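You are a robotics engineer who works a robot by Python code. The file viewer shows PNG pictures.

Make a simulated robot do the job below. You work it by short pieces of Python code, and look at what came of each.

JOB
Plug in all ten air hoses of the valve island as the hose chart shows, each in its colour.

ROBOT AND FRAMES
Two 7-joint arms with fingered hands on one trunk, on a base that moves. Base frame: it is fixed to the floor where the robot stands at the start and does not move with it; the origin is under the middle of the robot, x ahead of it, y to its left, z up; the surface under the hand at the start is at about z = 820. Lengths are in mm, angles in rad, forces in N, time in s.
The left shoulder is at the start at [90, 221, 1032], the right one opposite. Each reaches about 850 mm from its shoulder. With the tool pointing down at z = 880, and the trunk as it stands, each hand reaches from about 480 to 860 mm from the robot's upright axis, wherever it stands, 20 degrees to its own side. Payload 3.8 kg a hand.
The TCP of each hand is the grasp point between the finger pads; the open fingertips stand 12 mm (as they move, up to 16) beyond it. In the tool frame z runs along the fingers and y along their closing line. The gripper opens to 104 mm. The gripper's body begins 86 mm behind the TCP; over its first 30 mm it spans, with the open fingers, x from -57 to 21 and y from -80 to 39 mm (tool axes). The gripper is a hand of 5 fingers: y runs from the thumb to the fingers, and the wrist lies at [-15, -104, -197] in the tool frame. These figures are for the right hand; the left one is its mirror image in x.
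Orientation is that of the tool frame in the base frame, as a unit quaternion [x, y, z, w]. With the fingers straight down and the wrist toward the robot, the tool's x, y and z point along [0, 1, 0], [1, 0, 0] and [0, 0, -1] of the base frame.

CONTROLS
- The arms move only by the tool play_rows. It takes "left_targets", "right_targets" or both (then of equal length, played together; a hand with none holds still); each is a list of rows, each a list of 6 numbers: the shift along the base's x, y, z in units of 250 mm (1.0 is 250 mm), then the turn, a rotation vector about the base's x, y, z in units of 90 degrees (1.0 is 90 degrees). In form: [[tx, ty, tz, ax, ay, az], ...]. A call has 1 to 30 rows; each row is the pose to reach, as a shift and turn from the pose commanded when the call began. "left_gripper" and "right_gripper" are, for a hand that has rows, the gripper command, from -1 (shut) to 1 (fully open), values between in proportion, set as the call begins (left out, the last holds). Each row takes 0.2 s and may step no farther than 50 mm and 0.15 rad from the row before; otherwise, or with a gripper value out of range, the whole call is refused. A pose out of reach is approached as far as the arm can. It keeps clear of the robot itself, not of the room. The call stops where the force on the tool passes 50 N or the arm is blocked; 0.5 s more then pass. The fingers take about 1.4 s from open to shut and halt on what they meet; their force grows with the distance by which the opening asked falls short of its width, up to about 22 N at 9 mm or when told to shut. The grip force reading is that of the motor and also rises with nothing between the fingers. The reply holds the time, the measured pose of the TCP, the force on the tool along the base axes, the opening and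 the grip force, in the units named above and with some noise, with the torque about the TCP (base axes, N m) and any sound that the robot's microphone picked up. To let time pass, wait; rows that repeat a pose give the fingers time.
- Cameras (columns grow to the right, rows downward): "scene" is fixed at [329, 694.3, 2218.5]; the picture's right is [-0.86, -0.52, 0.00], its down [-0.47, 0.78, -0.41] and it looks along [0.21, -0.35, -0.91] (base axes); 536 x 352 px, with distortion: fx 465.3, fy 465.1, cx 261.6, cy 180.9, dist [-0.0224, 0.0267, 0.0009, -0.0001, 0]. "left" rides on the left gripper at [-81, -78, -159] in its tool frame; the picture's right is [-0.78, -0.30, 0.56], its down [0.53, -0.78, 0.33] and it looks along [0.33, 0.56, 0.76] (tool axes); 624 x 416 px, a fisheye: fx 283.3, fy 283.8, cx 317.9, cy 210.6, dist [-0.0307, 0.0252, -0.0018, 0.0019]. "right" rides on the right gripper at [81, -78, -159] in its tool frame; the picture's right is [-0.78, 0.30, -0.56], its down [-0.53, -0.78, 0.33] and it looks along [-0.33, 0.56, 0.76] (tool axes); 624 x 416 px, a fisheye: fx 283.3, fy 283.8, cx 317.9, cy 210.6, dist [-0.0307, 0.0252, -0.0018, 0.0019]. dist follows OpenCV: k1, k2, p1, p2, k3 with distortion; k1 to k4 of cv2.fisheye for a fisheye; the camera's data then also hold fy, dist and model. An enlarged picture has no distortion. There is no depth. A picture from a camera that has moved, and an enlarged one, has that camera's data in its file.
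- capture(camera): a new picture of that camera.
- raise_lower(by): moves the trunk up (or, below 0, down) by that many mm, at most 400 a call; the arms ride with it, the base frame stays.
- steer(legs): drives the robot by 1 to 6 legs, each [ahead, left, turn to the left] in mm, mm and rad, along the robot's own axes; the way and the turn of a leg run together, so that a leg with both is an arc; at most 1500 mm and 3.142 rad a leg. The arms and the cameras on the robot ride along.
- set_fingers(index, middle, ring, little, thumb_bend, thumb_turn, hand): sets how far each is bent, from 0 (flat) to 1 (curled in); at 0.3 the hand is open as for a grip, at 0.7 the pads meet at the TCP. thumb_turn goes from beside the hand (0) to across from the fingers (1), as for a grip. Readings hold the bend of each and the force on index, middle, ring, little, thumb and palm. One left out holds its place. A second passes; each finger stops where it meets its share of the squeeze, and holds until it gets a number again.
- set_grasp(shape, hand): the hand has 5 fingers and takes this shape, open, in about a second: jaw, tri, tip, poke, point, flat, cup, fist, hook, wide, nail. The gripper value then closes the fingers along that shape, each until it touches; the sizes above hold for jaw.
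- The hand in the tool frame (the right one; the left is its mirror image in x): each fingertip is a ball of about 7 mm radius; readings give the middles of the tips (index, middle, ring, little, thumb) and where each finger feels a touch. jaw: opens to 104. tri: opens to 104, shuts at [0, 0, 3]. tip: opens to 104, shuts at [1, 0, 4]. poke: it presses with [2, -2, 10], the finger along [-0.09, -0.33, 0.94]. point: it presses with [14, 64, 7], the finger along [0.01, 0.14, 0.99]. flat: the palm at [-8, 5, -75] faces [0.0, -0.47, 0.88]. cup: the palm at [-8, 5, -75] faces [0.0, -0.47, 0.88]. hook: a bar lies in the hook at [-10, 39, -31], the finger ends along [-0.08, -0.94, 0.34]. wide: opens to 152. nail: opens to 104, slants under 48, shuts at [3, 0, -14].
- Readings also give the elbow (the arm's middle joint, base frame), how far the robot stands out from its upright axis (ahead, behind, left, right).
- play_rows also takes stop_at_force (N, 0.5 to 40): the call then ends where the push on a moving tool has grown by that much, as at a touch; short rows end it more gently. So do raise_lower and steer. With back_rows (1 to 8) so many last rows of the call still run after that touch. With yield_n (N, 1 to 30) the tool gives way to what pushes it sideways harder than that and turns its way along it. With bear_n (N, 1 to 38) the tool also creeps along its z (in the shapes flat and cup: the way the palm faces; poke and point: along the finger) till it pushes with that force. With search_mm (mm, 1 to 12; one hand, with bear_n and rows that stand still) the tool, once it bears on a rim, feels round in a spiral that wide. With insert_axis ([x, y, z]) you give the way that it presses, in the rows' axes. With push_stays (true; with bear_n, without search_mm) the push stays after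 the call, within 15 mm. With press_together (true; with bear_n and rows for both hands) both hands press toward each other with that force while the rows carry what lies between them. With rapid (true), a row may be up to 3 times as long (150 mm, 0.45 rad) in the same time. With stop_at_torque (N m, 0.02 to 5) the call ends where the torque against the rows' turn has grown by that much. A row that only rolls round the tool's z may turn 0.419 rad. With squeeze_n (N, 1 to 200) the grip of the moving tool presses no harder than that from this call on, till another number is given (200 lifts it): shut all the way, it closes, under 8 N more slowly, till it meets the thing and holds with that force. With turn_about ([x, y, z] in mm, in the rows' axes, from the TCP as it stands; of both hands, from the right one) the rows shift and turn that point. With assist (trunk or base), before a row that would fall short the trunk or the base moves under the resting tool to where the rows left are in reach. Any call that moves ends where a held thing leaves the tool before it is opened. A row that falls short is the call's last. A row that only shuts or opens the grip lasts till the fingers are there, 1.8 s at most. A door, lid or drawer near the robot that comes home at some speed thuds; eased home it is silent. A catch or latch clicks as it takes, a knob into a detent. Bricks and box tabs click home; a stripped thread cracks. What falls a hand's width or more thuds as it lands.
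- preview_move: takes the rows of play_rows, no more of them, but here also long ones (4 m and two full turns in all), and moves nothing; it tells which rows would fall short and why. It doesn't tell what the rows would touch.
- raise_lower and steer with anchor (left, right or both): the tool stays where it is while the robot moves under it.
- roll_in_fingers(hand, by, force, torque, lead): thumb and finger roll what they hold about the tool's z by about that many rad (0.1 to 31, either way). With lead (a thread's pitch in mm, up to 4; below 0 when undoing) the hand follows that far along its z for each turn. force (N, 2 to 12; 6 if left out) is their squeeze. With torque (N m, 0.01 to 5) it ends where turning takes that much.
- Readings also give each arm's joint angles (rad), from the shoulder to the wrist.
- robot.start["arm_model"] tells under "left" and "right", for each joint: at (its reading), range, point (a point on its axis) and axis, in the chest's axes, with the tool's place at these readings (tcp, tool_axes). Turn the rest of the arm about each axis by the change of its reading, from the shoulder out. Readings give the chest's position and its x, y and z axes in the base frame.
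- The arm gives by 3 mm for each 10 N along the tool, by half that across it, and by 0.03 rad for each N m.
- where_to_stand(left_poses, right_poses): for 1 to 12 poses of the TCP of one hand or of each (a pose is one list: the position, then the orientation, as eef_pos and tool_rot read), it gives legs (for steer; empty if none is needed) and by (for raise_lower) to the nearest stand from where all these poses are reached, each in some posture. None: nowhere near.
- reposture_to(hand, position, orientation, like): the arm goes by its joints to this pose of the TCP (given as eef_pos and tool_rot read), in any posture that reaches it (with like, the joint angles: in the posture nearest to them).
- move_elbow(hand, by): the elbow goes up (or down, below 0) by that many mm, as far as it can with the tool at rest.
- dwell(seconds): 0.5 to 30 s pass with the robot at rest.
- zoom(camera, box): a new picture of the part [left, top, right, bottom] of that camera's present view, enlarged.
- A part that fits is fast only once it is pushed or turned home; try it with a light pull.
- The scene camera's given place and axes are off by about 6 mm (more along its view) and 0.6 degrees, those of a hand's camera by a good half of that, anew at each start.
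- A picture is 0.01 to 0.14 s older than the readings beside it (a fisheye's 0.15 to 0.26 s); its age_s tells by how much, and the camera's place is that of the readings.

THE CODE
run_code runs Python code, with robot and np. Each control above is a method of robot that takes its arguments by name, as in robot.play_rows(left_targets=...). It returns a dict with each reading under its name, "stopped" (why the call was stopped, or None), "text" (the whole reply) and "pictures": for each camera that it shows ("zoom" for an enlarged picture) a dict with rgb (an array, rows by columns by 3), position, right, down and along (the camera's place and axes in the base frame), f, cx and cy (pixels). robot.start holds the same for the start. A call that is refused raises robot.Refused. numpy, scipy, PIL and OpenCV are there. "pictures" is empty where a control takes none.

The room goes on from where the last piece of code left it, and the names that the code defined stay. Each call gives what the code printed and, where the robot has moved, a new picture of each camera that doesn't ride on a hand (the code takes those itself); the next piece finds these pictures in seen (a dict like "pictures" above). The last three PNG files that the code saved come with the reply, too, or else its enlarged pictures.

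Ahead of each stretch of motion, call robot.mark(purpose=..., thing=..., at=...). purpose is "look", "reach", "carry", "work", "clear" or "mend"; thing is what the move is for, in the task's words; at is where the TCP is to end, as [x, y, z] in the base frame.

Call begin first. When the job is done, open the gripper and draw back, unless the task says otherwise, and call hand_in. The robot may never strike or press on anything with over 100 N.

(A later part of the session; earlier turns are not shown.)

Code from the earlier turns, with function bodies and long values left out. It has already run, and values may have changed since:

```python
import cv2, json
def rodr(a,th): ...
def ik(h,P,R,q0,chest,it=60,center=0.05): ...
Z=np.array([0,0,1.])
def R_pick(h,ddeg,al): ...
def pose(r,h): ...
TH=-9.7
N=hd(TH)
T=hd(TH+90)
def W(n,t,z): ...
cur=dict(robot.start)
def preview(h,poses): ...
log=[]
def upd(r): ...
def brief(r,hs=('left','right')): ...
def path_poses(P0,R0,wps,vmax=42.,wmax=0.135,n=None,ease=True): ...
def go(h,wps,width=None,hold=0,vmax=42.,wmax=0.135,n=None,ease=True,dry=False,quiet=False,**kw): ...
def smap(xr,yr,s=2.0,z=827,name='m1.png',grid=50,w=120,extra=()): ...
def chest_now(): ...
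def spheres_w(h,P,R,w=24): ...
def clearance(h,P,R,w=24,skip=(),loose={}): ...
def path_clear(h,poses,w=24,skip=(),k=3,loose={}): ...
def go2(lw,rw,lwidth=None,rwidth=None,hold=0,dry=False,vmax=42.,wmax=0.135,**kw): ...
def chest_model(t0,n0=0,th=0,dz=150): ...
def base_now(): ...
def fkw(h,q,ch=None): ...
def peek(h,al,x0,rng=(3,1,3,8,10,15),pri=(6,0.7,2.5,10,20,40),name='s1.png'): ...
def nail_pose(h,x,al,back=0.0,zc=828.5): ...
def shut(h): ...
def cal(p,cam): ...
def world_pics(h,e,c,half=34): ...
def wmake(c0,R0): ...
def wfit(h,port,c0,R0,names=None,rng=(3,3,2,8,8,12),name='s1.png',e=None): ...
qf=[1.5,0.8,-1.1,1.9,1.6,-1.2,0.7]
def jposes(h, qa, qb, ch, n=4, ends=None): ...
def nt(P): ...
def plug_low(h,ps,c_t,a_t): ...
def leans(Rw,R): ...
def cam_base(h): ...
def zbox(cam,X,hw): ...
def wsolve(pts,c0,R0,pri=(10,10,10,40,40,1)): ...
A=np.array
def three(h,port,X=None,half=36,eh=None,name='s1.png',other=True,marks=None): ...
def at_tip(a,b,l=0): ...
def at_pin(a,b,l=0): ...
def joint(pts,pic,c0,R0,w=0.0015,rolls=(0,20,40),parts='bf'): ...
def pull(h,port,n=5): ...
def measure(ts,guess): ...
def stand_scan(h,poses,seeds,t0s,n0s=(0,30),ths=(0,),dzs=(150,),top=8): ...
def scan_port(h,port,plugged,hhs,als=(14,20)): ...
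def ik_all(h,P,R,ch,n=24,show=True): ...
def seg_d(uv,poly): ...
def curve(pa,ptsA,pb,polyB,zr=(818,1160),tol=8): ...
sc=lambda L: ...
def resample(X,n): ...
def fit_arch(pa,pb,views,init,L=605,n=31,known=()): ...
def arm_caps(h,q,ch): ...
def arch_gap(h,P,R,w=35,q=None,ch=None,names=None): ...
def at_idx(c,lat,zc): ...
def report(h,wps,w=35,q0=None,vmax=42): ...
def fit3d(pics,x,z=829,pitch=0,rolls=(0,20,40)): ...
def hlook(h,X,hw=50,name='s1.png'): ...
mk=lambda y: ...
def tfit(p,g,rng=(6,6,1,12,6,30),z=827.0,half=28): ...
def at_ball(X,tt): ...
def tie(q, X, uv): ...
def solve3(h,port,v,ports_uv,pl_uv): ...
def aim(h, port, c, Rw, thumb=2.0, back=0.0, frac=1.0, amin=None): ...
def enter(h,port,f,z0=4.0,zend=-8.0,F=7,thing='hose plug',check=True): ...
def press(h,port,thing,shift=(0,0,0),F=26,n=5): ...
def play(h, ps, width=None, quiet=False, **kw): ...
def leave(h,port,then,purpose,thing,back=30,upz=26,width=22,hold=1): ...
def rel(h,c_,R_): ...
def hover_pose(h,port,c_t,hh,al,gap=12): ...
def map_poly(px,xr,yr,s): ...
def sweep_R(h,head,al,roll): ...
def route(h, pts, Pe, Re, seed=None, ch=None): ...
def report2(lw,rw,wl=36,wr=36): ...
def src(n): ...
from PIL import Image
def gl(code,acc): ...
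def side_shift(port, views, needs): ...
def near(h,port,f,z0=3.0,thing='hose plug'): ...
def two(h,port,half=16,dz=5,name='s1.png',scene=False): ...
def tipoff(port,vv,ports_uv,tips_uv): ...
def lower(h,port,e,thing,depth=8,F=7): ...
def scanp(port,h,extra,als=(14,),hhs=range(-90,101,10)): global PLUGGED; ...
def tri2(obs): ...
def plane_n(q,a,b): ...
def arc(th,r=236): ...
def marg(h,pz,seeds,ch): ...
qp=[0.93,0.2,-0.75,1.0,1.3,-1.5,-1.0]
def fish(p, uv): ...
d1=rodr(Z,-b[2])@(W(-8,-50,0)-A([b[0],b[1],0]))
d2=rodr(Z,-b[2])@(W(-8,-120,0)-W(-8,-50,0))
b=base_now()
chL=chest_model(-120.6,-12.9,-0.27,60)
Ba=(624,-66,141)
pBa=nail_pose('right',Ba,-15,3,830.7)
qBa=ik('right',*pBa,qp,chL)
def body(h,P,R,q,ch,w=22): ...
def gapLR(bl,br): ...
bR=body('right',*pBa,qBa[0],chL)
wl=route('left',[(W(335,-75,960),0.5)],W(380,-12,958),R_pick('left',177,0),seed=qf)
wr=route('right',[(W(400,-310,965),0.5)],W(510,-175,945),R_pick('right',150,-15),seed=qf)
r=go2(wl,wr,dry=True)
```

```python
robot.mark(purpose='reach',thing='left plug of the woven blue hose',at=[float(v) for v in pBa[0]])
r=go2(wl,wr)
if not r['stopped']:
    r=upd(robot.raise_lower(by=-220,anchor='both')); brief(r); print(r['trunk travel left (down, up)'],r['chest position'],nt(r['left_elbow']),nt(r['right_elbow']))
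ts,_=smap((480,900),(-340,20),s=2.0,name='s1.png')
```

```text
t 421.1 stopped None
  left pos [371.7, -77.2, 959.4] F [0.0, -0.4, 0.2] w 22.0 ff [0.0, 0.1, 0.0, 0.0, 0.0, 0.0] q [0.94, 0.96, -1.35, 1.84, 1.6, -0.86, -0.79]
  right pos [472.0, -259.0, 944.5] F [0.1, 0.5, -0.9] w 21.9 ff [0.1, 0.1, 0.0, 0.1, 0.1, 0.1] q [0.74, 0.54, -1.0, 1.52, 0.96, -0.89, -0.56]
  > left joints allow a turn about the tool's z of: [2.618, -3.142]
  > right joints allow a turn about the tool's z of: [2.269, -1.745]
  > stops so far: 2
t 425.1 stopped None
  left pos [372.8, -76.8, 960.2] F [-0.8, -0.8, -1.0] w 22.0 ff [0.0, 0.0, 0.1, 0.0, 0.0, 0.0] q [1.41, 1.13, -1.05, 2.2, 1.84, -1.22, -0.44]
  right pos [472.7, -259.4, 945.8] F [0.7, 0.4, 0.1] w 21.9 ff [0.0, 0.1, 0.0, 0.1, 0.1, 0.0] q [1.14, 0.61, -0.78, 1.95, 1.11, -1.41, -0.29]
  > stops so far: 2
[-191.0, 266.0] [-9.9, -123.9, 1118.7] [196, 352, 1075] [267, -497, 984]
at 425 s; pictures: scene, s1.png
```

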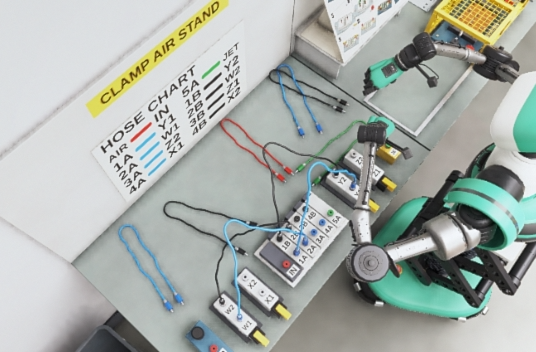

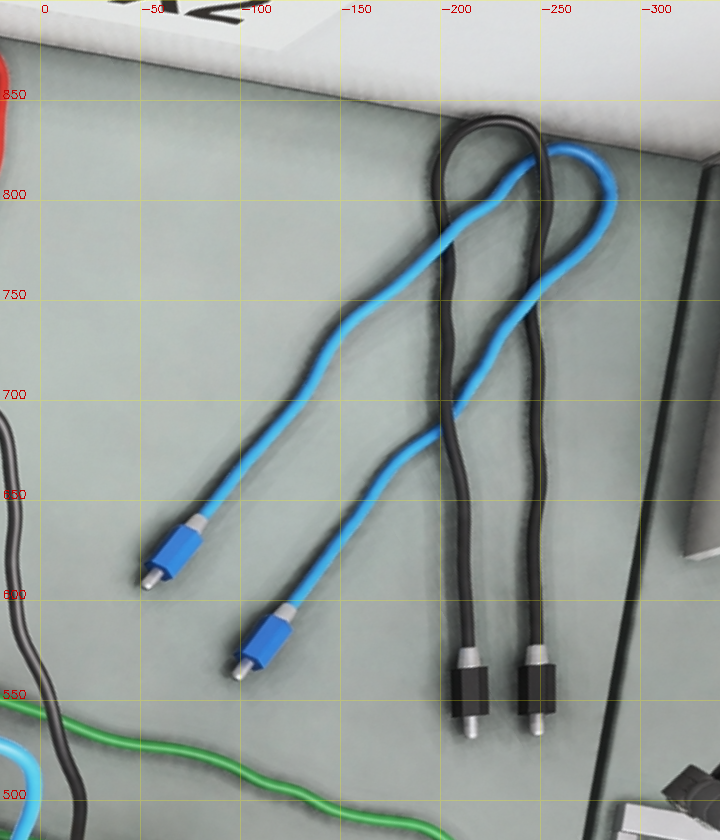

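```python
h='right'
hov=(pBa[0]+[0,0,20],pBa[1])
wps=[(W(580,-50,885),R_pick('right',144,-15)),hov]
report(h,wps,w=22)
print(clearance(h,*pBa,22,loose={'Bb':(579,-111,143)})[:3])
robot.mark(purpose='reach',thing='left plug of the woven blue hose',at=[float(v) for v in pBa[0]])
r=go(h,wps,hold=1)
p_=zbox(h,A([612,-80,827.]),80)
y1,c1,R1_,im1=tfit(p_,(624,-66,141),rng=(6,6,1,10,5,35))
Image.fromarray(np.hstack([im1,cv2.resize(p_['rgb'],(420,420),interpolation=cv2.INTER_AREA)])).save('s1.png'); rel(h,c1,R1_)
```

```text
arches [(87, 'K3', 'cam', [446, 128, 959], 7), (121, 'B3', 'cam', [378, 125, 976], 7), (308, 'K1', 'cam', [433, 351, 933], 7), (324, 'B2', 'cam', [372, 352, 937], 7)]
fixed [(23.1, 'table', 'idx', 7), (79.2, 'cZ2', 'cam', 7), (86.6, 'Z', 'cam', 7)] other hand -8 q end [ 1.37 -0.18 -1.09  0.8   0.82 -0.98 -0.27]
8 rows: every row is in reach
[(3.1, 'table', 'idx'), (12.9, 'Bb', 'thumb'), (61.6, 'cZ2', 'cam')]
t 427.4 stopped None
  right pos [631.0, -70.9, 837.5] F [0.0, 0.1, -0.3] w 21.9 ff [0.1, 0.0, 0.1, 0.0, 0.0, 0.0] q [1.39, -0.16, -1.13, 0.82, 0.86, -0.98, -0.26]
  > right joints allow a turn about the tool's z of: [0.698, -0.349]
  > stops so far: 2
[ 6.213e+02 -6.580e+01  8.269e+02  1.413e+02 -5.000e-01  3.000e-01] score 0.46
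index lateral -21.0 along -3.5 z 23.6
thumb lateral 16.8 along -4.6 z 24.4
at 427 s; pictures: scene, s1.png
```

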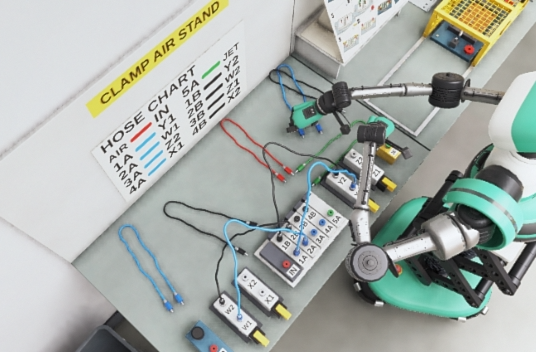

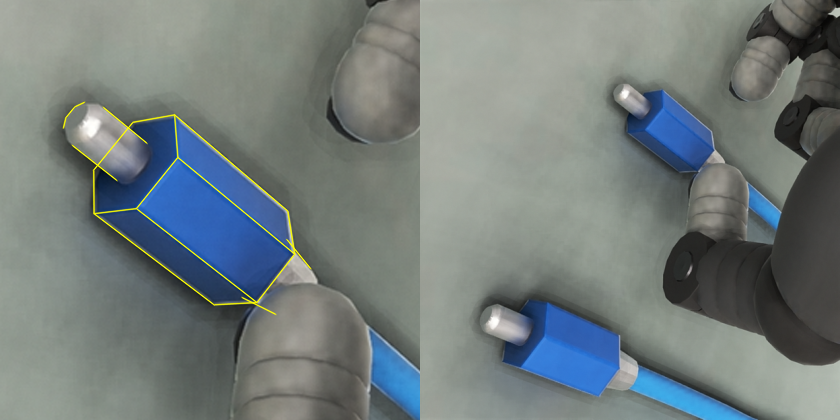

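```python
def cur_body(h): return body(h,*pose(cur,h),A(cur[h+'_joint angles']),chest_now(),max(8,min(48,cur[h+'_gripper_width'])))
print(gapLR(cur_body('left'),cur_body('right')))
print(log[-1]['text'][-400:])
def check(h,ps,w=22,skip=(),loose={}):
    o='left' if h=='right' else 'right'; bo=cur_body(o); q=A(cur[h+'_joint angles']); ch=chest_now(); g=(1e9,); worst={}
    for i,(P_,R_) in enumerate(ps):
        q,e_,m,_=ik(h,P_,R_,q,ch,it=12,center=0.01); g=min(g,gapLR(body(h,P_,R_,q,ch,w),bo)+(i,))
        for a_ in arch_gap(h,P_,R_,w,q,ch):
            if a_[1] not in worst or a_[0]<worst[a_[1]][0]: worst[a_[1]]=a_+(i,)
    fx=path_clear(h,ps,w=w,skip=skip,loose=loose); pv=preview(h,ps[:30])['text'].split('\n')[0]
    print('other',g,'| fixed',fx,'| arches',sorted(worst.values())[:2],'|',len(ps),'rows',pv)
    return g[0]>8 and fx[0][0]>0 and pv.startswith('every')
def safe(h,wps,width=None,hold=0,w=22,vmax=42,force=False,skip=(),**kw):
    ps=path_poses(*pose(cur,h),wps,vmax=vmax); ps+=[ps[-1]]*hold
    if check(h,ps,w,skip) or force: return play(h,ps,width=width,**kw)
    print('NOT MOVED')
def settle(h,x,al,back=3,zc=830.6,thing='plug'):
    pk=nail_pose(h,x,al,back,zc); P,R=pose(cur,h); mid=(pk[0]+[0,0,min(9,P[2]-pk[0][2]-1)],pk[1])
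    ps=path_poses(P,R,[mid],vmax=14,ease=False); ps+=path_poses(*mid,[pk],vmax=5,ease=False)
    robot.mark(purpose='reach',thing=thing,at=[float(v) for v in pk[0]]); r=play(h,ps+[ps[-1]],stop_at_force=5)
    p_=zbox(h,A([x[0],x[1],827.]),60); y,c,R_,im=tfit(p_,x,rng=(5,5,1,10,5,35))
    Image.fromarray(np.hstack([im,cv2.resize(p_['rgb'],(420,420),interpolation=cv2.INTER_AREA)])).save('s1.png'); rel(h,c,R_); return y,c,R_
```

```text
(48, 'curl', 'cam')
 0.864, -0.977, -0.257]
right_elbow: [273.1, -321.7, 1016.8]
right joints allow a turn about the tool's z of: [0.698, -0.349]
trunk travel left (down, up): [-191.0, 266.0]
robot x, y, heading: [-33.0, -116.4, -0.174]
stands out: [694.0, 384.0, 548.0, 350.0]
chest position: [-8.7, -123.8, 1116.0]
chest axes: [[0.9684, -0.1671, -0.185], [0.17, 0.9854, 0.0], [0.1823, -0.0314, 0.9827]]
stops so far: 2
at 427 s; pictures: none, as the robot has not moved
```

```python
y1,c1,R1_=settle('right',(621.3,-65.8,141.3),-15,thing='left plug of the woven blue hose')
```

```text
t 428.7 stopped None
  right pos [628.6, -69.0, 814.9] F [0.4, 0.1, 0.0] w 21.9 ff [0.1, 0.0, 0.0, 0.0, 0.0, 0.0] q [1.41, -0.14, -1.27, 0.81, 0.96, -0.9, -0.21]
  > right joints allow a turn about the tool's z of: [0.873, -0.349]
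  > stops so far: 2
[ 6.208e+02 -6.660e+01  8.269e+02  1.419e+02 -1.600e+00 -4.000e-01] score 0.46
index lateral -21.8 along -0.8 z 1.0
thumb lateral 16.0 along -1.4 z 1.7
at 429 s; pictures: scene, s1.png
```

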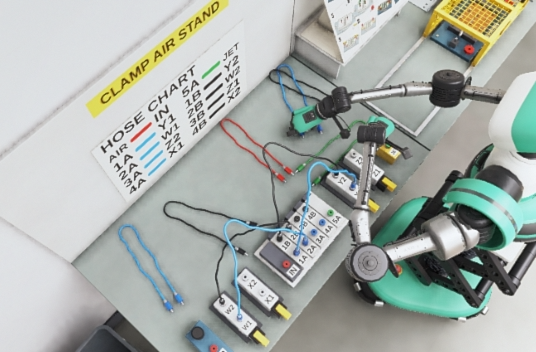

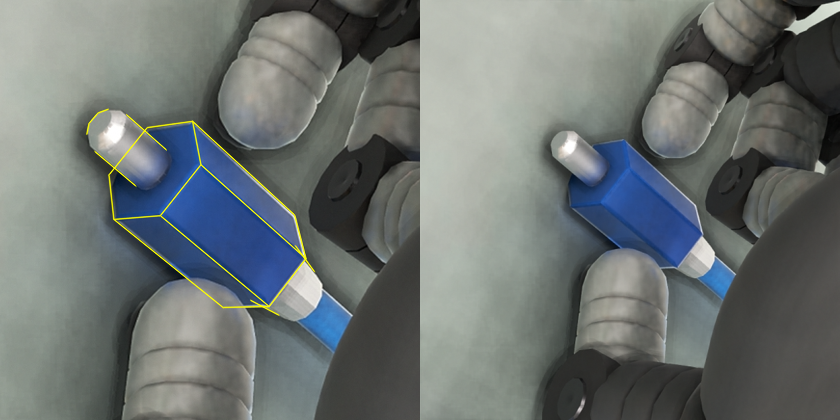

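```python
robot.mark(purpose='reach',thing='grip the left plug of the woven blue hose',at=[628.,-70.,815.])
r=shut('right')
P,R=pose(cur,'right')
wps=[(P+[0,-1,22],R),(W(650,-10,885),R_pick('right',146,-15)),(W(668,-80,945),R_pick('right',153,-15)),(W(670,-125,975),R_pick('right',158,-15))]
check('right',path_poses(P,R,wps,vmax=32),w=10)
```

```text
shut: t 430.1 w 9.3 motor 21.9 [16.4, 0.1, 0.0, 0.1, 18.5, 0.0] [[1.7, 4.7, -14.8], None, None, None, [1.7, -8.9, -12.9]] F [0.0, 0.4, 0.8] [628.3, -69.1, 815.1]
other (39, 'cam', 'curl', 1) | fixed [(18.6, 'table', 'idx', 0), (44.1, 'board2', 'thumb', 8), (46.7, 'board3', 'thumb', 8)] | arches [(86, 'K3', 'cam', [446, 128, 959], 0), (119, 'B3', 'cam', [378, 125, 976], 0)] | 9 rows every row is in reach
at 430 s; pictures: scene
```

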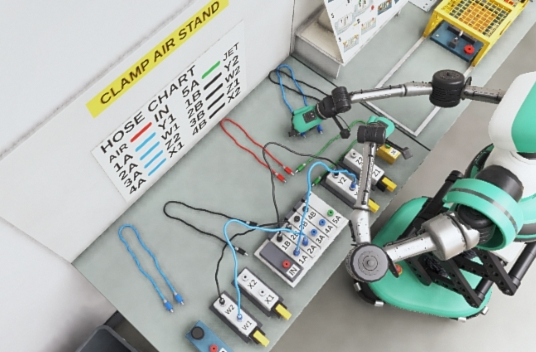

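```python
robot.mark(purpose='carry',thing='blue hose end over the black leg (unweaving)',at=[float(v) for v in wps[-1][0]])
r=safe('right',wps,w=10,vmax=32)
ts,_=smap((480,900),(-380,20),s=2.0,name='s1.png')
pL=robot.capture(camera='left')['pictures']['left']; pR=robot.capture(camera='right')['pictures']['right']
im=Image.new('RGB',(1248,416)); im.paste(Image.fromarray(pL['rgb']),(0,0)); im.paste(Image.fromarray(pR['rgb']),(624,0)); im.save('s2.png')
```

```text
other (39, 'cam', 'curl', 1) | fixed [(18.6, 'table', 'idx', 0), (44.1, 'board2', 'thumb', 8), (46.7, 'board3', 'thumb', 8)] | arches [(86, 'K3', 'cam', [446, 128, 959], 0), (119, 'B3', 'cam', [378, 125, 976], 0)] | 9 rows every row is in reach
t 432.7 stopped None
  right pos [639.5, -237.6, 976.7] F [-0.4, -0.4, -0.5] w 7.9 ff [17.2, 0.1, 0.0, 0.0, 19.1, 0.0] q [1.68, 0.26, -1.19, 0.96, 1.55, -1.17, -0.81]
  > right_touch: [[3.4, 5.2, -13.9], -, -, -, [2.0, -8.6, -12.6]]
  > right joints allow a turn about the tool's z of: [2.618, -0.349]
  > stops so far: 2
at 433 s; pictures: scene, s1.png, s2.png
```

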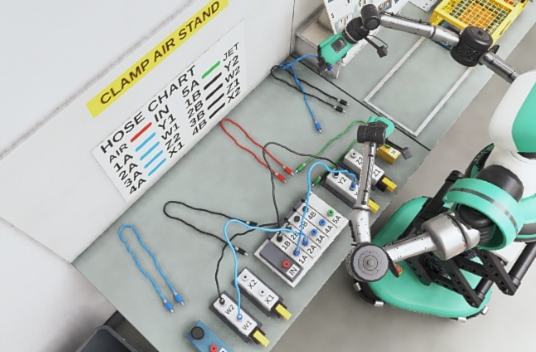

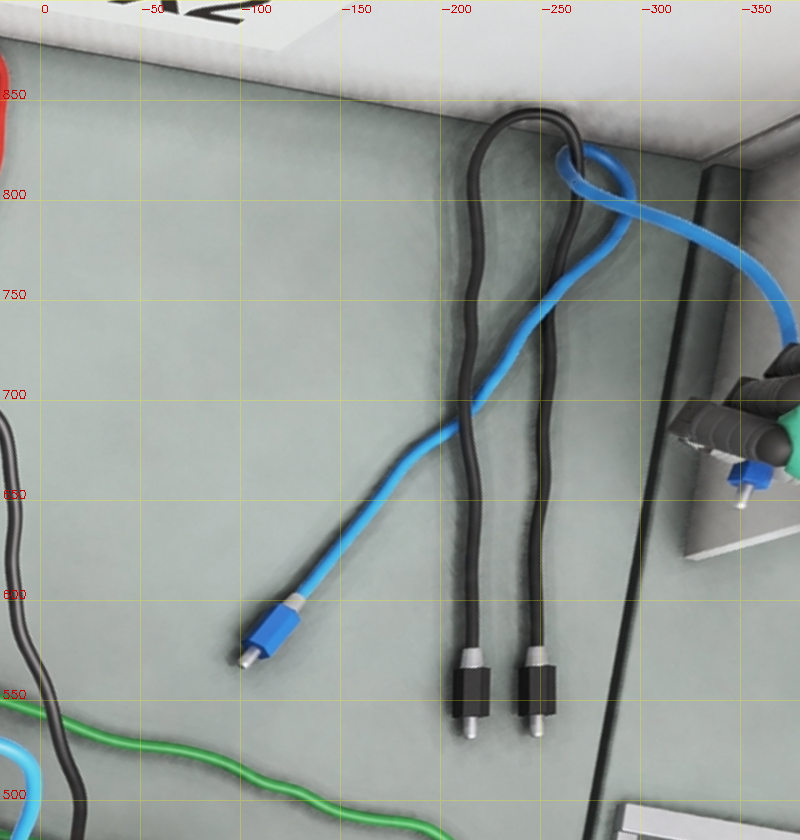

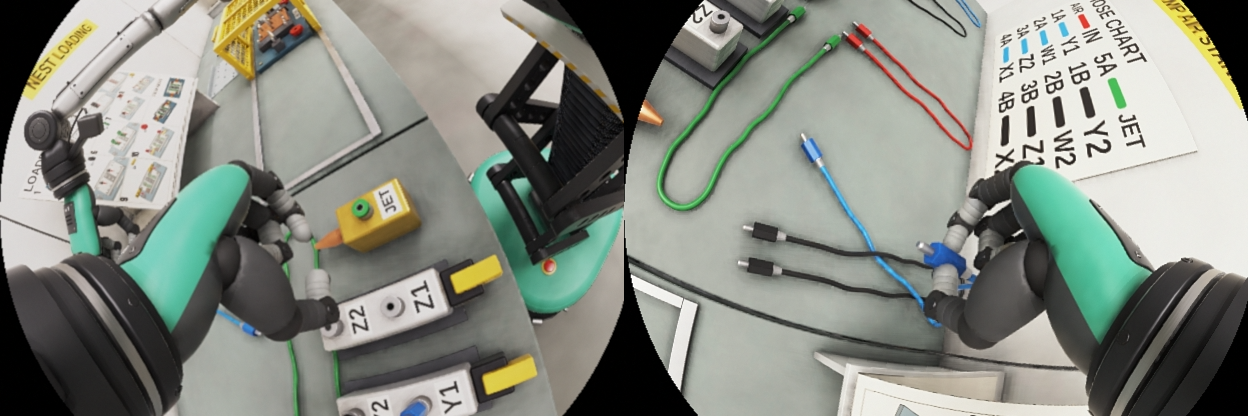

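```python
h='left'
RK=R_pick('left',180,17); ttI=A([0.2,40.8,-0.5])
upK=(A([569,-231.5,848.])-RK@ttI,RK)
wps=[(W(480,-50,915),R_pick('left',179,8)),(W(565,-85,868),R_pick('left',180,15)),upK]
robot.mark(purpose='reach',thing='black hose plug for 3B',at=[float(v) for v in upK[0]])
r=safe(h,wps,width=66,hold=1,w=48)
p_=zbox(h,A([558,-228,827.]),55)
ya,ca,Ra_,ima=tfit(p_,(554,-215,181),rng=(6,6,1,10,5,35))
yb,cb,Rb_,imb=tfit(p_,(556,-248,181),rng=(6,6,1,10,5,35))
Image.fromarray(np.hstack([ima,imb,cv2.resize(p_['rgb'],(420,420),interpolation=cv2.INTER_AREA)])).save('s1.png'); rel(h,ca,Ra_); rel(h,cb,Rb_); print(nt(cur['left_elbow']))
```

```text
other (30, 'flange', 'idx', 7) | fixed [(34.7, 'table', 'idx', 7), (52.5, 'cZ2', 'thumb', 2), (59.1, 'Z', 'thumb', 2)] | arches [(-11, 'B3', 'arm', [401, 162, 1028], 5), (40, 'K3', 'arm', [472, 148, 990], 5)] | 9 rows every row is in reach
t 434.7 stopped None
  left pos [570.7, -192.0, 846.8] F [-0.5, -0.6, 0.8] w 65.7 ff [0.0, 0.0, 0.0, 0.0, 0.0, 0.0] q [1.49, 0.21, -1.18, 0.68, 1.84, -1.43, -0.93]
  > right_touch: [[2.7, 5.4, -14.1], -, -, -, [3.6, -8.7, -11.2]]
  > left joints allow a turn about the tool's z of: [0.0, -2.269]
  > stops so far: 2
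[ 552.5 -214.2  826.9  180.1    2.7   -4.5] score 0.38
[ 5.533e+02 -2.462e+02  8.272e+02  1.829e+02  2.400e+00  1.000e-01] score 0.32
index lateral 18.5 along -18.5 z 20.9
thumb lateral -62.9 along -19.6 z 20.4
index lateral -12.7 along -18.3 z 20.6
thumb lateral -93.9 along -23.4 z 20.1
[338, 132, 1041]
at 436 s; pictures: scene, s1.png
```

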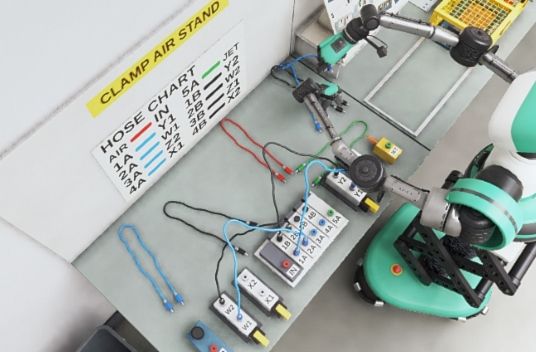

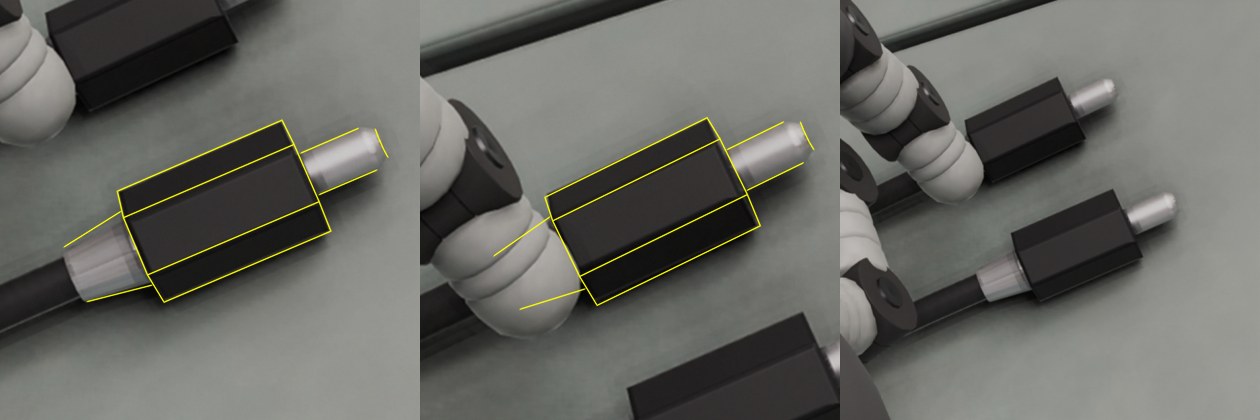

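```python
P,R=pose(cur,h); ball=P+R@A(cur['left_fingertips'][0]); print(ball.round(1))
b1=A([565.5,-229.6,830.0]); b2=A([559,-224,830.0]); b3=A([556,-205,830.0])
w1=(P+b1-ball,R); w2=(P+b2-ball,R); w3=(P+b3-ball,R)
ps=path_poses(P,R,[(w1[0]+[0,0,8],R),w1],vmax=10,ease=False); ps+=path_poses(*w1,[w2,w3],vmax=10,ease=False)
robot.mark(purpose='work',thing='rake the black hose plug for 3B clear of its twin',at=[float(v) for v in w3[0]])
r=play(h,ps,stop_at_force=8)
p_=zbox(h,A([558,-215,827.]),65)
ya,ca,Ra_,ima=tfit(p_,(553,-191,176),rng=(8,8,1,15,5,35))
yb,cb,Rb_,imb=tfit(p_,(553.3,-246,182),rng=(6,6,1,10,5,35))
Image.fromarray(np.hstack([ima,imb,cv2.resize(p_['rgb'],(420,420),interpolation=cv2.INTER_AREA)])).save('s1.png'); rel(h,ca,Ra_)
```

```text
[ 570.1 -232.7  847.8]
t 438.3 stopped None
  left pos [555.8, -164.3, 828.9] F [-0.4, 0.1, 0.5] w 65.7 ff [0.2, 0.0, 0.0, 0.1, 0.9, 0.0] q [1.41, 0.35, -1.17, 0.89, 1.83, -1.4, -0.89]
  > left_touch: [-, -, -, -, [3.5, -41.7, 8.5]]
  > right_touch: [[2.8, 5.7, -14.2], -, -, -, [3.2, -6.9, -12.7]]
  > left joints allow a turn about the tool's z of: [0.349, -2.443]
  > stops so far: 2
[ 552.  -188.2  826.9  170.5    3.6   -4.1] score 0.35
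[ 553.  -245.8  826.7  182.1    2.4   -2.7] score 0.27
index lateral 16.0 along -6.2 z 3.0
thumb lateral -64.3 along 6.7 z 3.0
at 438 s; pictures: scene, s1.png
```

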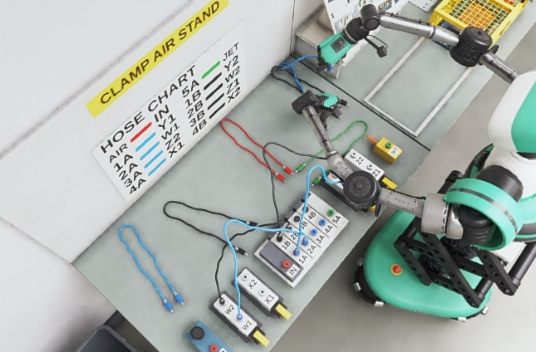

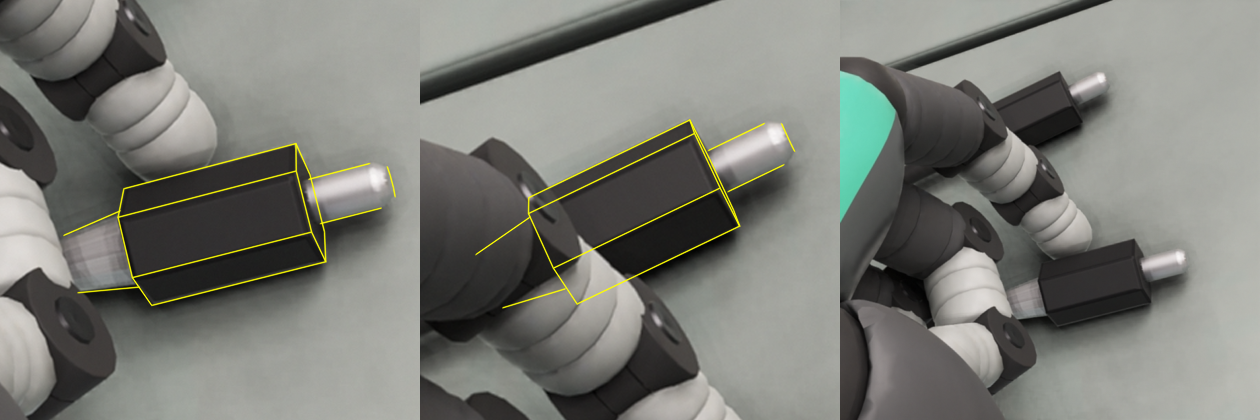

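```python
def narrow_settle(h,x,al,back=3,zc=830.2,thing='plug'):
    pk=nail_pose(h,x,al,back,zc); P,R=pose(cur,h); mid=(pk[0]+[0,0,10],pk[1]); dl=mid[0]-P
    ps=[(P+dl*0.12+[0,0,1.5],R),(P+dl*0.62+[0,0,1],mid[1]),mid]
    ps=path_poses(P,R,ps[:2],vmax=25,ease=False)+[mid]+path_poses(*mid,[pk],vmax=5,ease=False)
    robot.mark(purpose='reach',thing=thing,at=[float(v) for v in pk[0]]); r=play(h,ps+[ps[-1]],width=22,stop_at_force=5)
    p_=zbox(h,A([x[0],x[1],827.]),60); y,c,R_,im=tfit(p_,x,rng=(6,6,1,12,5,35))
    Image.fromarray(np.hstack([im,cv2.resize(p_['rgb'],(420,420),interpolation=cv2.INTER_AREA)])).save('s1.png'); rel(h,c,R_); return y,c,R_
print(clearance(h,*nail_pose(h,(552,-188.5,172),17,3,830),22,loose={'Kb':(553,-245.8,182),'Bb':(584,-115,143)})[:3])
ya,ca,Ra_=narrow_settle(h,(552,-188.7,172),17,zc=830.0,thing='black hose plug for 3B')
```

```text
[(2.7, 'table', 'idx'), (9.3, 'Kb', 'idx'), (26.0, 'Bb', 'thumb')]
t 440.6 stopped None
  left pos [551.8, -189.7, 815.3] F [0.0, -0.9, 0.3] w 22.6 ff [0.0, 0.0, 0.0, 0.0, 0.0, 0.1] q [1.45, 0.16, -1.17, 0.61, 1.82, -1.49, -1.09]
  > right_touch: [[2.3, 6.4, -12.9], -, -, -, [2.7, -7.9, -12.6]]
  > left joints allow a turn about the tool's z of: [0.0, -2.793]
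  > stops so far: 2
[ 551.4 -187.1  826.8  168.7    5.7    5.4] score 0.29
index lateral 20.8 along -3.1 z 2.4
thumb lateral -17.1 along -2.1 z 3.5
at 441 s; pictures: scene, s1.png
```

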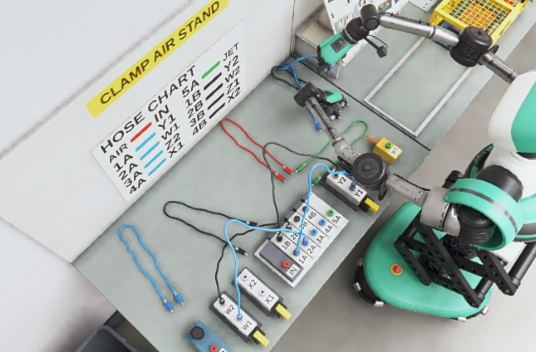

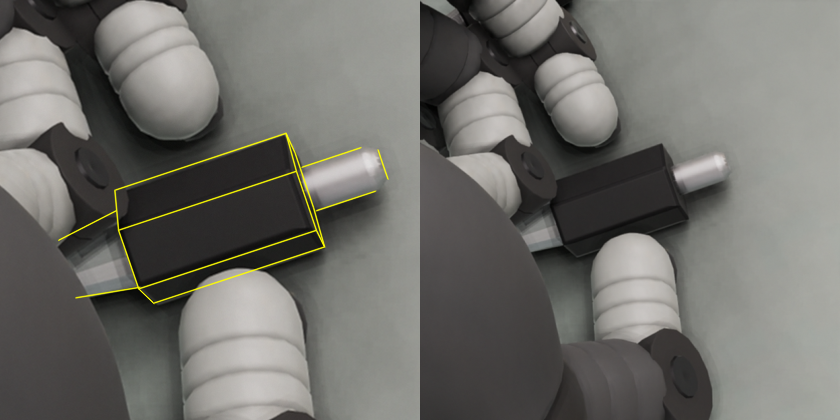

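```python
robot.mark(purpose='reach',thing='grip the black hose plug for 3B',at=[551.8,-189.7,815.3])
r=shut('left')
cL,aL,xL=peek('left',17,(3,0,-2,0,0,0),rng=(4,2,4,12,15,30))
ch=chest_now(); KB=W(868,-100,825)
pS=nail_pose('right',(622,-72,143),-15,3,831.5); qS=ik('right',*pS,A(cur['right_joint angles']),ch)[0]; bR=body('right',*pS,qS,ch)
for n_,t_,z_ in ((650,70,1000),(660,90,980),(670,60,1000),(640,120,950),(680,100,950),(690,40,1010)):
    for hdg,al in ((172,-10),(172,-30),(160,-30)):
        Rw_=R_pick('left',hdg,al); q,e_,m,_=ik('left',W(n_,t_,z_),Rw_,A(cur['left_joint angles']),ch)
        c_=W(n_,t_,z_)+Rw_@A([-3,-1,-8.]); fe=c_-22*(Rw_@aL)
        print((n_,t_,z_),hdg,al,round(e_),round(m,2),round(q[3],2),'to bend',round(np.linalg.norm(fe-KB)),gapLR(body('left',W(n_,t_,z_),Rw_,q,ch),bR),arch_gap('left',W(n_,t_,z_),Rw_,10,q,ch)[:2])
```

```text
shut: t 442.2 w 9.7 motor 10.9 [14.3, 0.0, 0.0, 0.0, 14.4, 0.0] [[-8.5, 6.2, -10.1], None, None, None, [-6.4, -8.9, -10.3]] F [0.4, 0.1, 1.9] [551.4, -188.0, 816.1]
in hand [  1.7  -0.3  -1.1  -3.9   9.7 -22.7] score 0.23 centre [ -4.5  -1.  -10.9] axis [-0.891 -0.067  0.449] alpha 26.7
(650, 70, 1000) 172 -10 0 0.54 0.87 to bend 330 (55, 'idx', 'flange') [(4, 'B3', 'arm', [443, 231, 1128]), (95, 'K3', 'thumb', [586, 225, 1049])]
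(650, 70, 1000) 172 -30 0 0.84 1.36 to bend 337 (47, 'idx', 'flange') [(-13, 'B3', 'arm', [443, 231, 1128]), (70, 'K3', 'cam', [505, 182, 1014])]
(650, 70, 1000) 160 -30 0 0.71 1.2 to bend 336 (45, 'idx', 'flange') [(-22, 'B3', 'arm', [444, 236, 1133]), (55, 'K3', 'cam', [533, 204, 1029])]
(660, 90, 980) 172 -10 0 0.53 0.76 to bend 324 (59, 'idx', 'flange') [(-7, 'B3', 'arm', [443, 231, 1128]), (75, 'K3', 'flange', [599, 233, 1050])]
(660, 90, 980) 172 -30 0 0.84 1.29 to bend 330 (49, 'idx', 'flange') [(-20, 'B3', 'arm', [443, 231, 1128]), (42, 'K3', 'cam', [515, 192, 1020])]
(660, 90, 980) 160 -30 0 0.7 1.12 to bend 330 (48, 'idx', 'flange') [(-16, 'B3', 'arm', [443, 231, 1128]), (29, 'K3', 'cam', [539, 207, 1032])]
(670, 60, 1000) 172 -10 0 0.51 0.65 to bend 313 (64, 'idx', 'flange') [(19, 'B3', 'arm', [439, 222, 1116]), (107, 'K3', 'cam', [565, 218, 1043])]
(670, 60, 1000) 172 -30 0 0.84 1.25 to bend 320 (54, 'idx', 'flange') [(-11, 'B3', 'arm', [441, 227, 1122]), (72, 'K3', 'cam', [510, 187, 1017])]
(670, 60, 1000) 160 -30 0 0.7 1.07 to bend 319 (50, 'idx', 'flange') [(-18, 'B3', 'arm', [441, 227, 1122]), (54, 'K3', 'cam', [545, 210, 1035])]
(640, 120, 950) 172 -10 0 0.56 0.93 to bend 340 (57, 'idx', 'palm') [(-13, 'B3', 'arm', [443, 231, 1128]), (28, 'K3', 'flange', [599, 233, 1050])]
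(640, 120, 950) 172 -30 0 0.87 1.38 to bend 346 (50, 'idx', 'flange') [(3, 'B3', 'arm', [441, 227, 1122]), (9, 'K3', 'flange', [579, 222, 1047])]
(640, 120, 950) 160 -30 0 0.73 1.22 to bend 346 (53, 'idx', 'flange') [(3, 'K3', 'flange', [586, 225, 1049]), (13, 'B3', 'arm', [444, 236, 1133])]
(680, 100, 950) 172 -10 0 0.44 0.48 to bend 303 (46, 'idx', 'curl') [(-3, 'B3', 'arm', [437, 218, 1110]), (43, 'K3', 'cam', [565, 218, 1043])]
(680, 100, 950) 172 -30 0 0.86 1.17 to bend 309 (43, 'idx', 'curl') [(-5, 'B3', 'arm', [437, 218, 1110]), (8, 'K3', 'cam', [521, 196, 1023])]
(680, 100, 950) 160 -30 0 0.7 0.97 to bend 308 (43, 'idx', 'curl') [(-7, 'K3', 'cam', [545, 210, 1035]), (-3, 'B3', 'arm', [437, 218, 1110])]
(690, 40, 1010) 172 -10 3 0.18 0.21 to bend 298 (78, 'idx', 'flange') [(73, 'B3', 'arm', [437, 218, 1110]), (127, 'K3', 'cam', [572, 220, 1045])]
(690, 40, 1010) 172 -30 0 0.83 1.12 to bend 305 (71, 'idx', 'flange') [(0, 'B3', 'arm', [439, 222, 1116]), (93, 'K3', 'cam', [521, 196, 1023])]
(690, 40, 1010) 160 -30 0 0.69 0.92 to bend 304 (65, 'idx', 'flange') [(0, 'B3', 'arm', [439, 222, 1116]), (72, 'K3', 'cam', [558, 215, 1040])]
at 442 s; pictures: scene, s1.png
```

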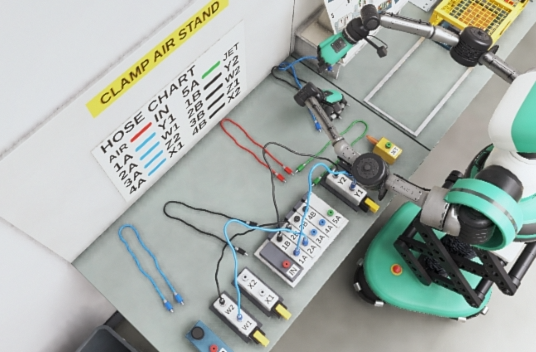

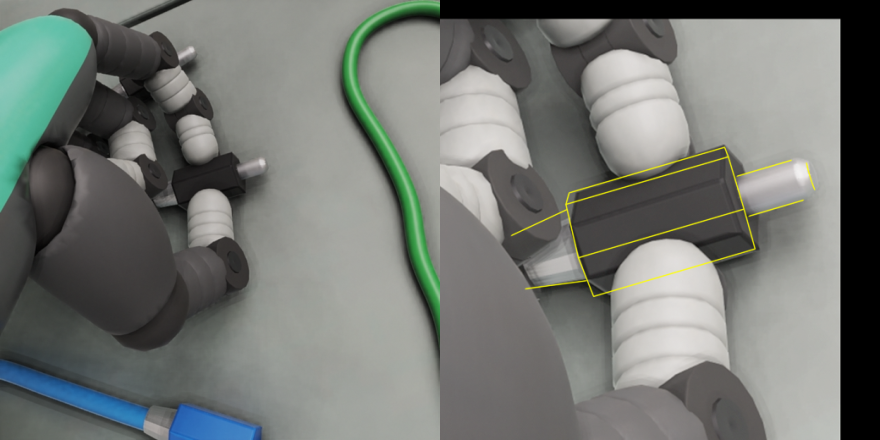

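```python
Hw=(W(668,62,968),R_pick('left',168,-8))
q,e_,m,_=ik('left',*Hw,A(cur['left_joint angles']),ch); pS=nail_pose('right',(620,-74,144),-15,3,831.5); qS=ik('right',*pS,A(cur['right_joint angles']),ch)[0]
print(round(e_),m,q.round(2),gapLR(body('left',*Hw,q,ch),body('right',pS[0]+[0,0,20],pS[1],qS,ch)),np.linalg.norm(Hw[0]-22*Hw[1]@aL-KB))
P,R=pose(cur,'left')
wps=[(P+[1,2,24],R),(W(600,-30,868),R_pick('left',171,10)),(W(640,35,915),R_pick('left',169,0)),Hw]
robot.mark(purpose='carry',thing='black hose end out of the weave',at=[float(v) for v in Hw[0]])
r=safe('left',wps,w=10,vmax=32)
ts,_=smap((480,900),(-380,60),s=2.0,name='s1.png')
pL=robot.capture(camera='left')['pictures']['left']; pR=robot.capture(camera='right')['pictures']['right']
im=Image.new('RGB',(1248,416)); im.paste(Image.fromarray(pL['rgb']),(0,0)); im.paste(Image.fromarray(pR['rgb']),(624,0)); im.save('s2.png')
```

```text
0 0.46089957708966245 [ 1.76  0.37 -1.24  0.51  1.91 -1.55 -1.49] (29, 'idx', 'palm') 287.8478766187049
other (36, 'flange', 'idx', 0) | fixed [(19.4, 'table', 'idx', 0), (81.2, 'shelf', 'curl', 0), (85.5, 'frame', 'idx', 0)] | arches [(-8, 'B3', 'arm', [403, 167, 1033], 3), (38, 'K3', 'arm', [486, 162, 1002], 3)] | 10 rows every row is in reach
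t 444.9 stopped None
  left pos [668.9, -52.8, 968.6] F [-0.6, -0.1, -0.7] w 8.3 ff [10.3, 0.1, 0.0, 0.0, 9.3, 0.1] q [1.72, 0.36, -1.08, 0.53, 1.76, -1.58, -1.47]
  > left_touch: [[-1.4, 6.0, -8.8], -, -, -, [-1.7, -8.4, -10.2]]
  > right_touch: [[3.3, 5.3, -11.7], -, -, -, [3.6, -7.6, -14.2]]
  > left joints allow a turn about the tool's z of: [0.0, -3.316]
  > stops so far: 2
at 445 s; pictures: scene, s1.png, s2.png
```

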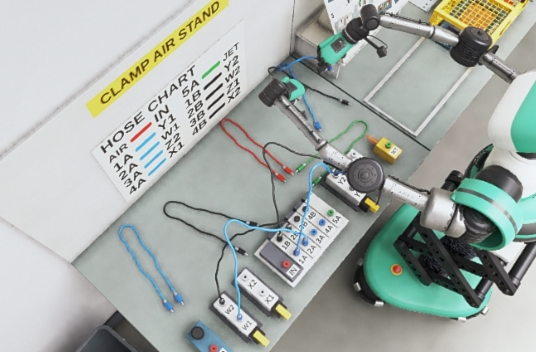

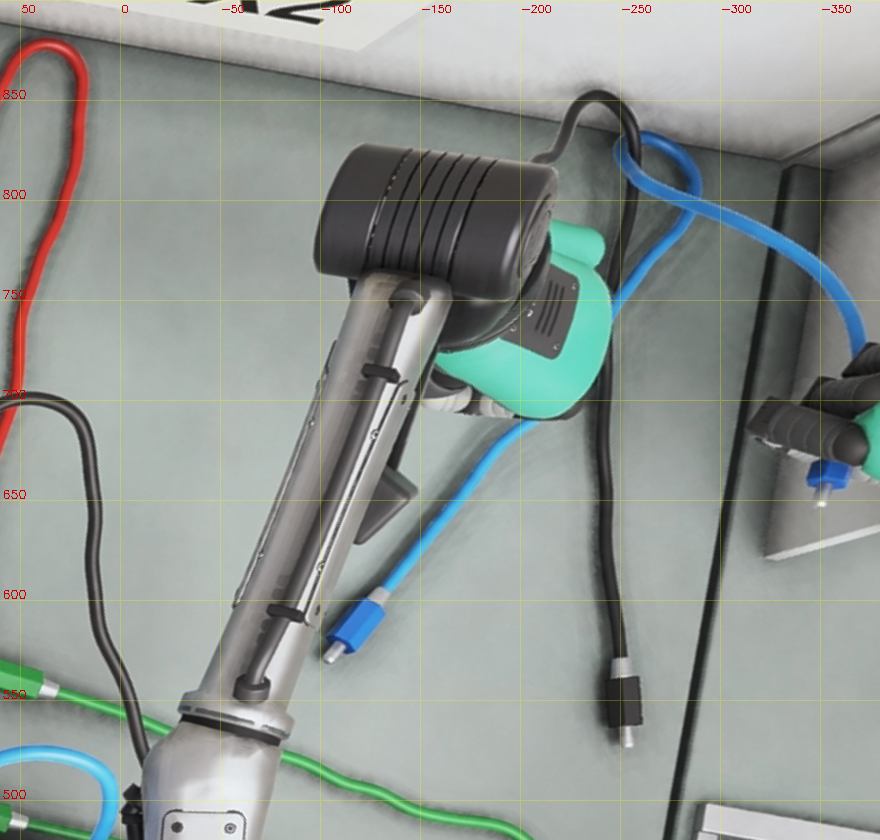

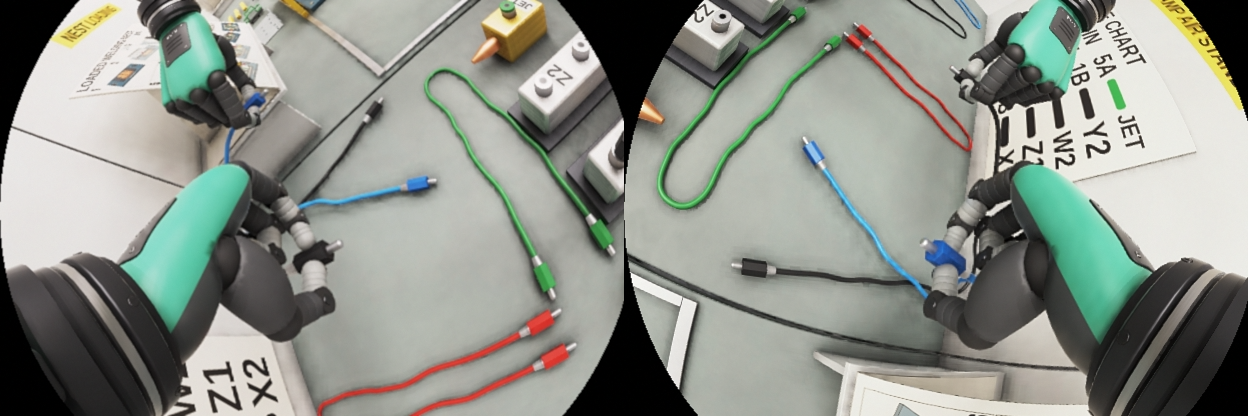

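```python
cL,aL,xL=peek('left',17,(2,0,-4,0,0,0),rng=(4,2,4,25,40,30),name='s2.png')
pS=nail_pose('right',(619,-74,144),-15,3,831.5)
wps=[(W(645,-95,915),R_pick('right',154,-15)),(W(630,-35,858),R_pick('right',148,-15)),(pS[0]+[-2,-4,12],pS[1]),(pS[0]+[0,0,0.5],pS[1])]
robot.mark(purpose='carry',thing='blue hose end back onto the table (unweaving)',at=[float(v) for v in pS[0]])
r=safe('right',wps,w=10,vmax=32,hold=1)
p_=zbox('right',A([605,-95,827.]),80); Image.fromarray(p_['rgb']).save('s1.png')
```

```text
in hand [  0.9   0.3  -4.8  -2.5 -15.1  -1.1] score 0.36 centre [-2.7 -0.4 -7.7] axis [-0.999 -0.042  0.032] alpha 1.8
other (36, 'curl', 'idx', 6) | fixed [(4.4, 'table', 'idx', 8), (48.8, 'board1', 'thumb', 0), (49.0, 'board2', 'thumb', 0)] | arches [(99, 'K3', 'cam', [440, 124, 945], 8), (131, 'B3', 'cam', [374, 120, 962], 8)] | 10 rows every row is in reach
t 447.7 stopped None
  right pos [626.6, -78.5, 817.8] F [0.1, -0.6, -0.8] w 5.9 ff [18.1, 0.1, 0.0, 0.1, 18.7, 0.0] q [1.51, -0.08, -1.46, 0.85, 1.19, -0.82, -0.23]
  > left_touch: [[-1.8, 6.1, -8.9], -, -, -, [-3.8, -8.2, -10.8]]
  > right_touch: [[0.7, 4.5, -11.2], -, -, -, [2.8, -8.2, -14.1]]
  > right joints allow a turn about the tool's z of: [1.396, -0.349]
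  > stops so far: 2
at 448 s; pictures: scene, s2.png, s1.png
```

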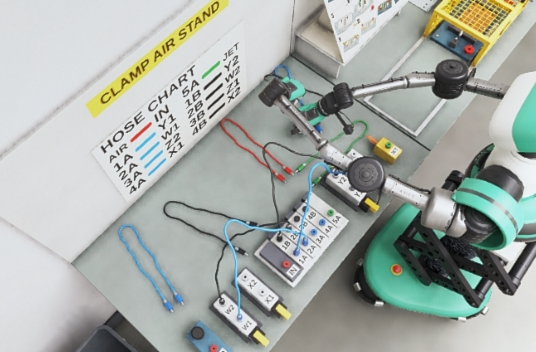

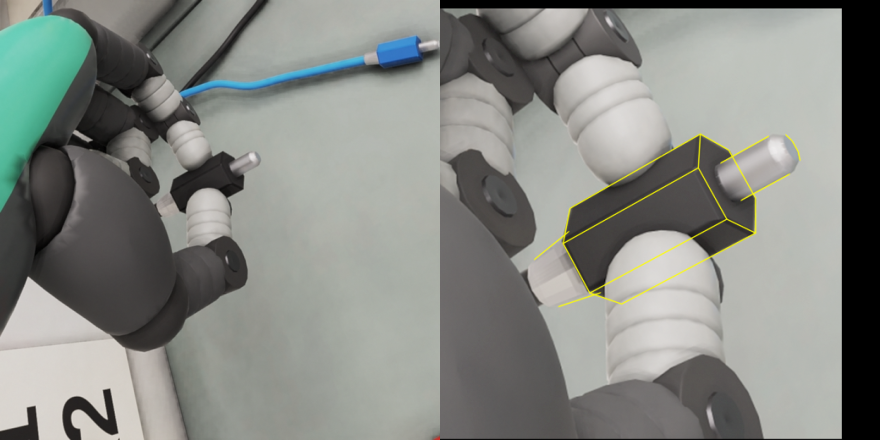

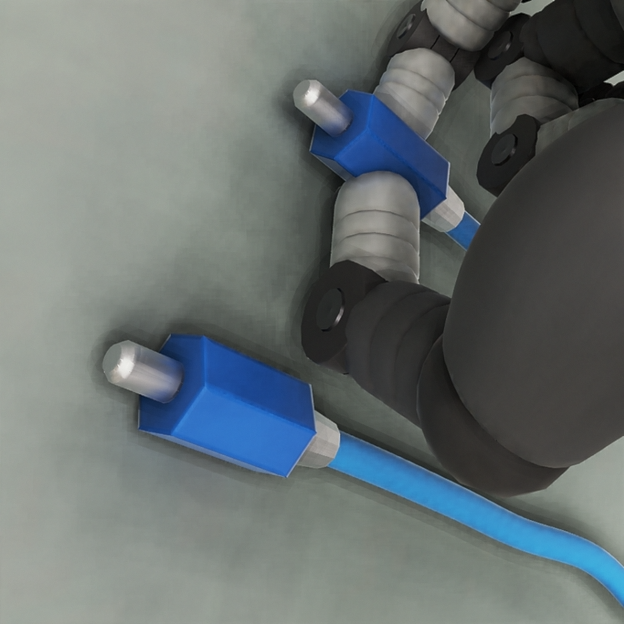

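```python
h='right'
P,R=pose(cur,h)
robot.mark(purpose='clear',thing='left plug of the blue hose',at=[float(v) for v in P+[0,0,24]])
r=play(h,[(P+[0,0,-2],R),(P+[0,0,-2],R),(P+[0,0,4],R),(P+[-2,-3,24],R)],width=22)
RS=R_pick('right',184,-15); ttT=A([0.2,-39.9,-0.8])
upb=(A([553,-271,848.])-RS@ttT,RS)
wps=[(W(600,-50,858),R_pick('right',162,-15)),upb]
robot.mark(purpose='reach',thing='right plug of the black hose',at=[float(v) for v in upb[0]])
r=safe(h,wps,width=66,hold=1,w=48)
p_=zbox(h,A([555,-255,827.]),60)
yb,cb,Rb_,imb=tfit(p_,(550,-252,184),rng=(8,8,1,12,5,35))
Image.fromarray(np.hstack([imb,cv2.resize(p_['rgb'],(420,420),interpolation=cv2.INTER_AREA)])).save('s1.png'); rel(h,cb,Rb_)
pL=robot.capture(camera='left')['pictures']['left']; Image.fromarray(pL['rgb']).resize((936,624),Image.LANCZOS).save('s2.png')
```

```text
t 449.0 stopped None
  right pos [624.9, -81.6, 840.9] F [-0.4, -0.6, 0.4] w 22.3 ff [0.0, 0.0, 0.1, 0.0, 0.0, 0.0] q [1.56, -0.04, -1.47, 0.91, 1.22, -0.85, -0.2]
  > left_touch: [[-2.1, 5.7, -9.3], -, -, -, [-3.0, -7.6, -10.4]]
  > right joints allow a turn about the tool's z of: [1.396, -0.349]
  > stops so far: 2
other (33, 'curl', 'idx', 0) | fixed [(32.9, 'table', 'idx', 0), (43.6, 'board0', 'flange', 6), (49.5, 'board1', 'flange', 6)] | arches [(131, 'K3', 'cam', [443, 126, 952], 0), (152, 'B3', 'cam', [376, 122, 969], 0)] | 8 rows every row is in reach
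t 450.9 stopped None
  right pos [549.6, -230.9, 850.0] F [-0.1, -0.3, -0.4] w 65.6 ff [0.0, 0.1, 0.0, 0.0, 0.0, 0.0] q [1.45, 0.48, -1.29, 1.29, 1.74, -1.12, -1.23]
  > left_touch: [[-2.5, 6.5, -8.9], -, -, -, [-2.7, -8.3, -10.5]]
  > right joints allow a turn about the tool's z of: [2.967, -1.745]
  > stops so far: 2
[ 550.1 -252.1  826.9  192.    -6.3   47.2] score 0.43
index lateral -61.0 along -6.3 z 24.3
thumb lateral 19.7 along 4.0 z 23.4
at 451 s; pictures: scene, s1.png, s2.png
```

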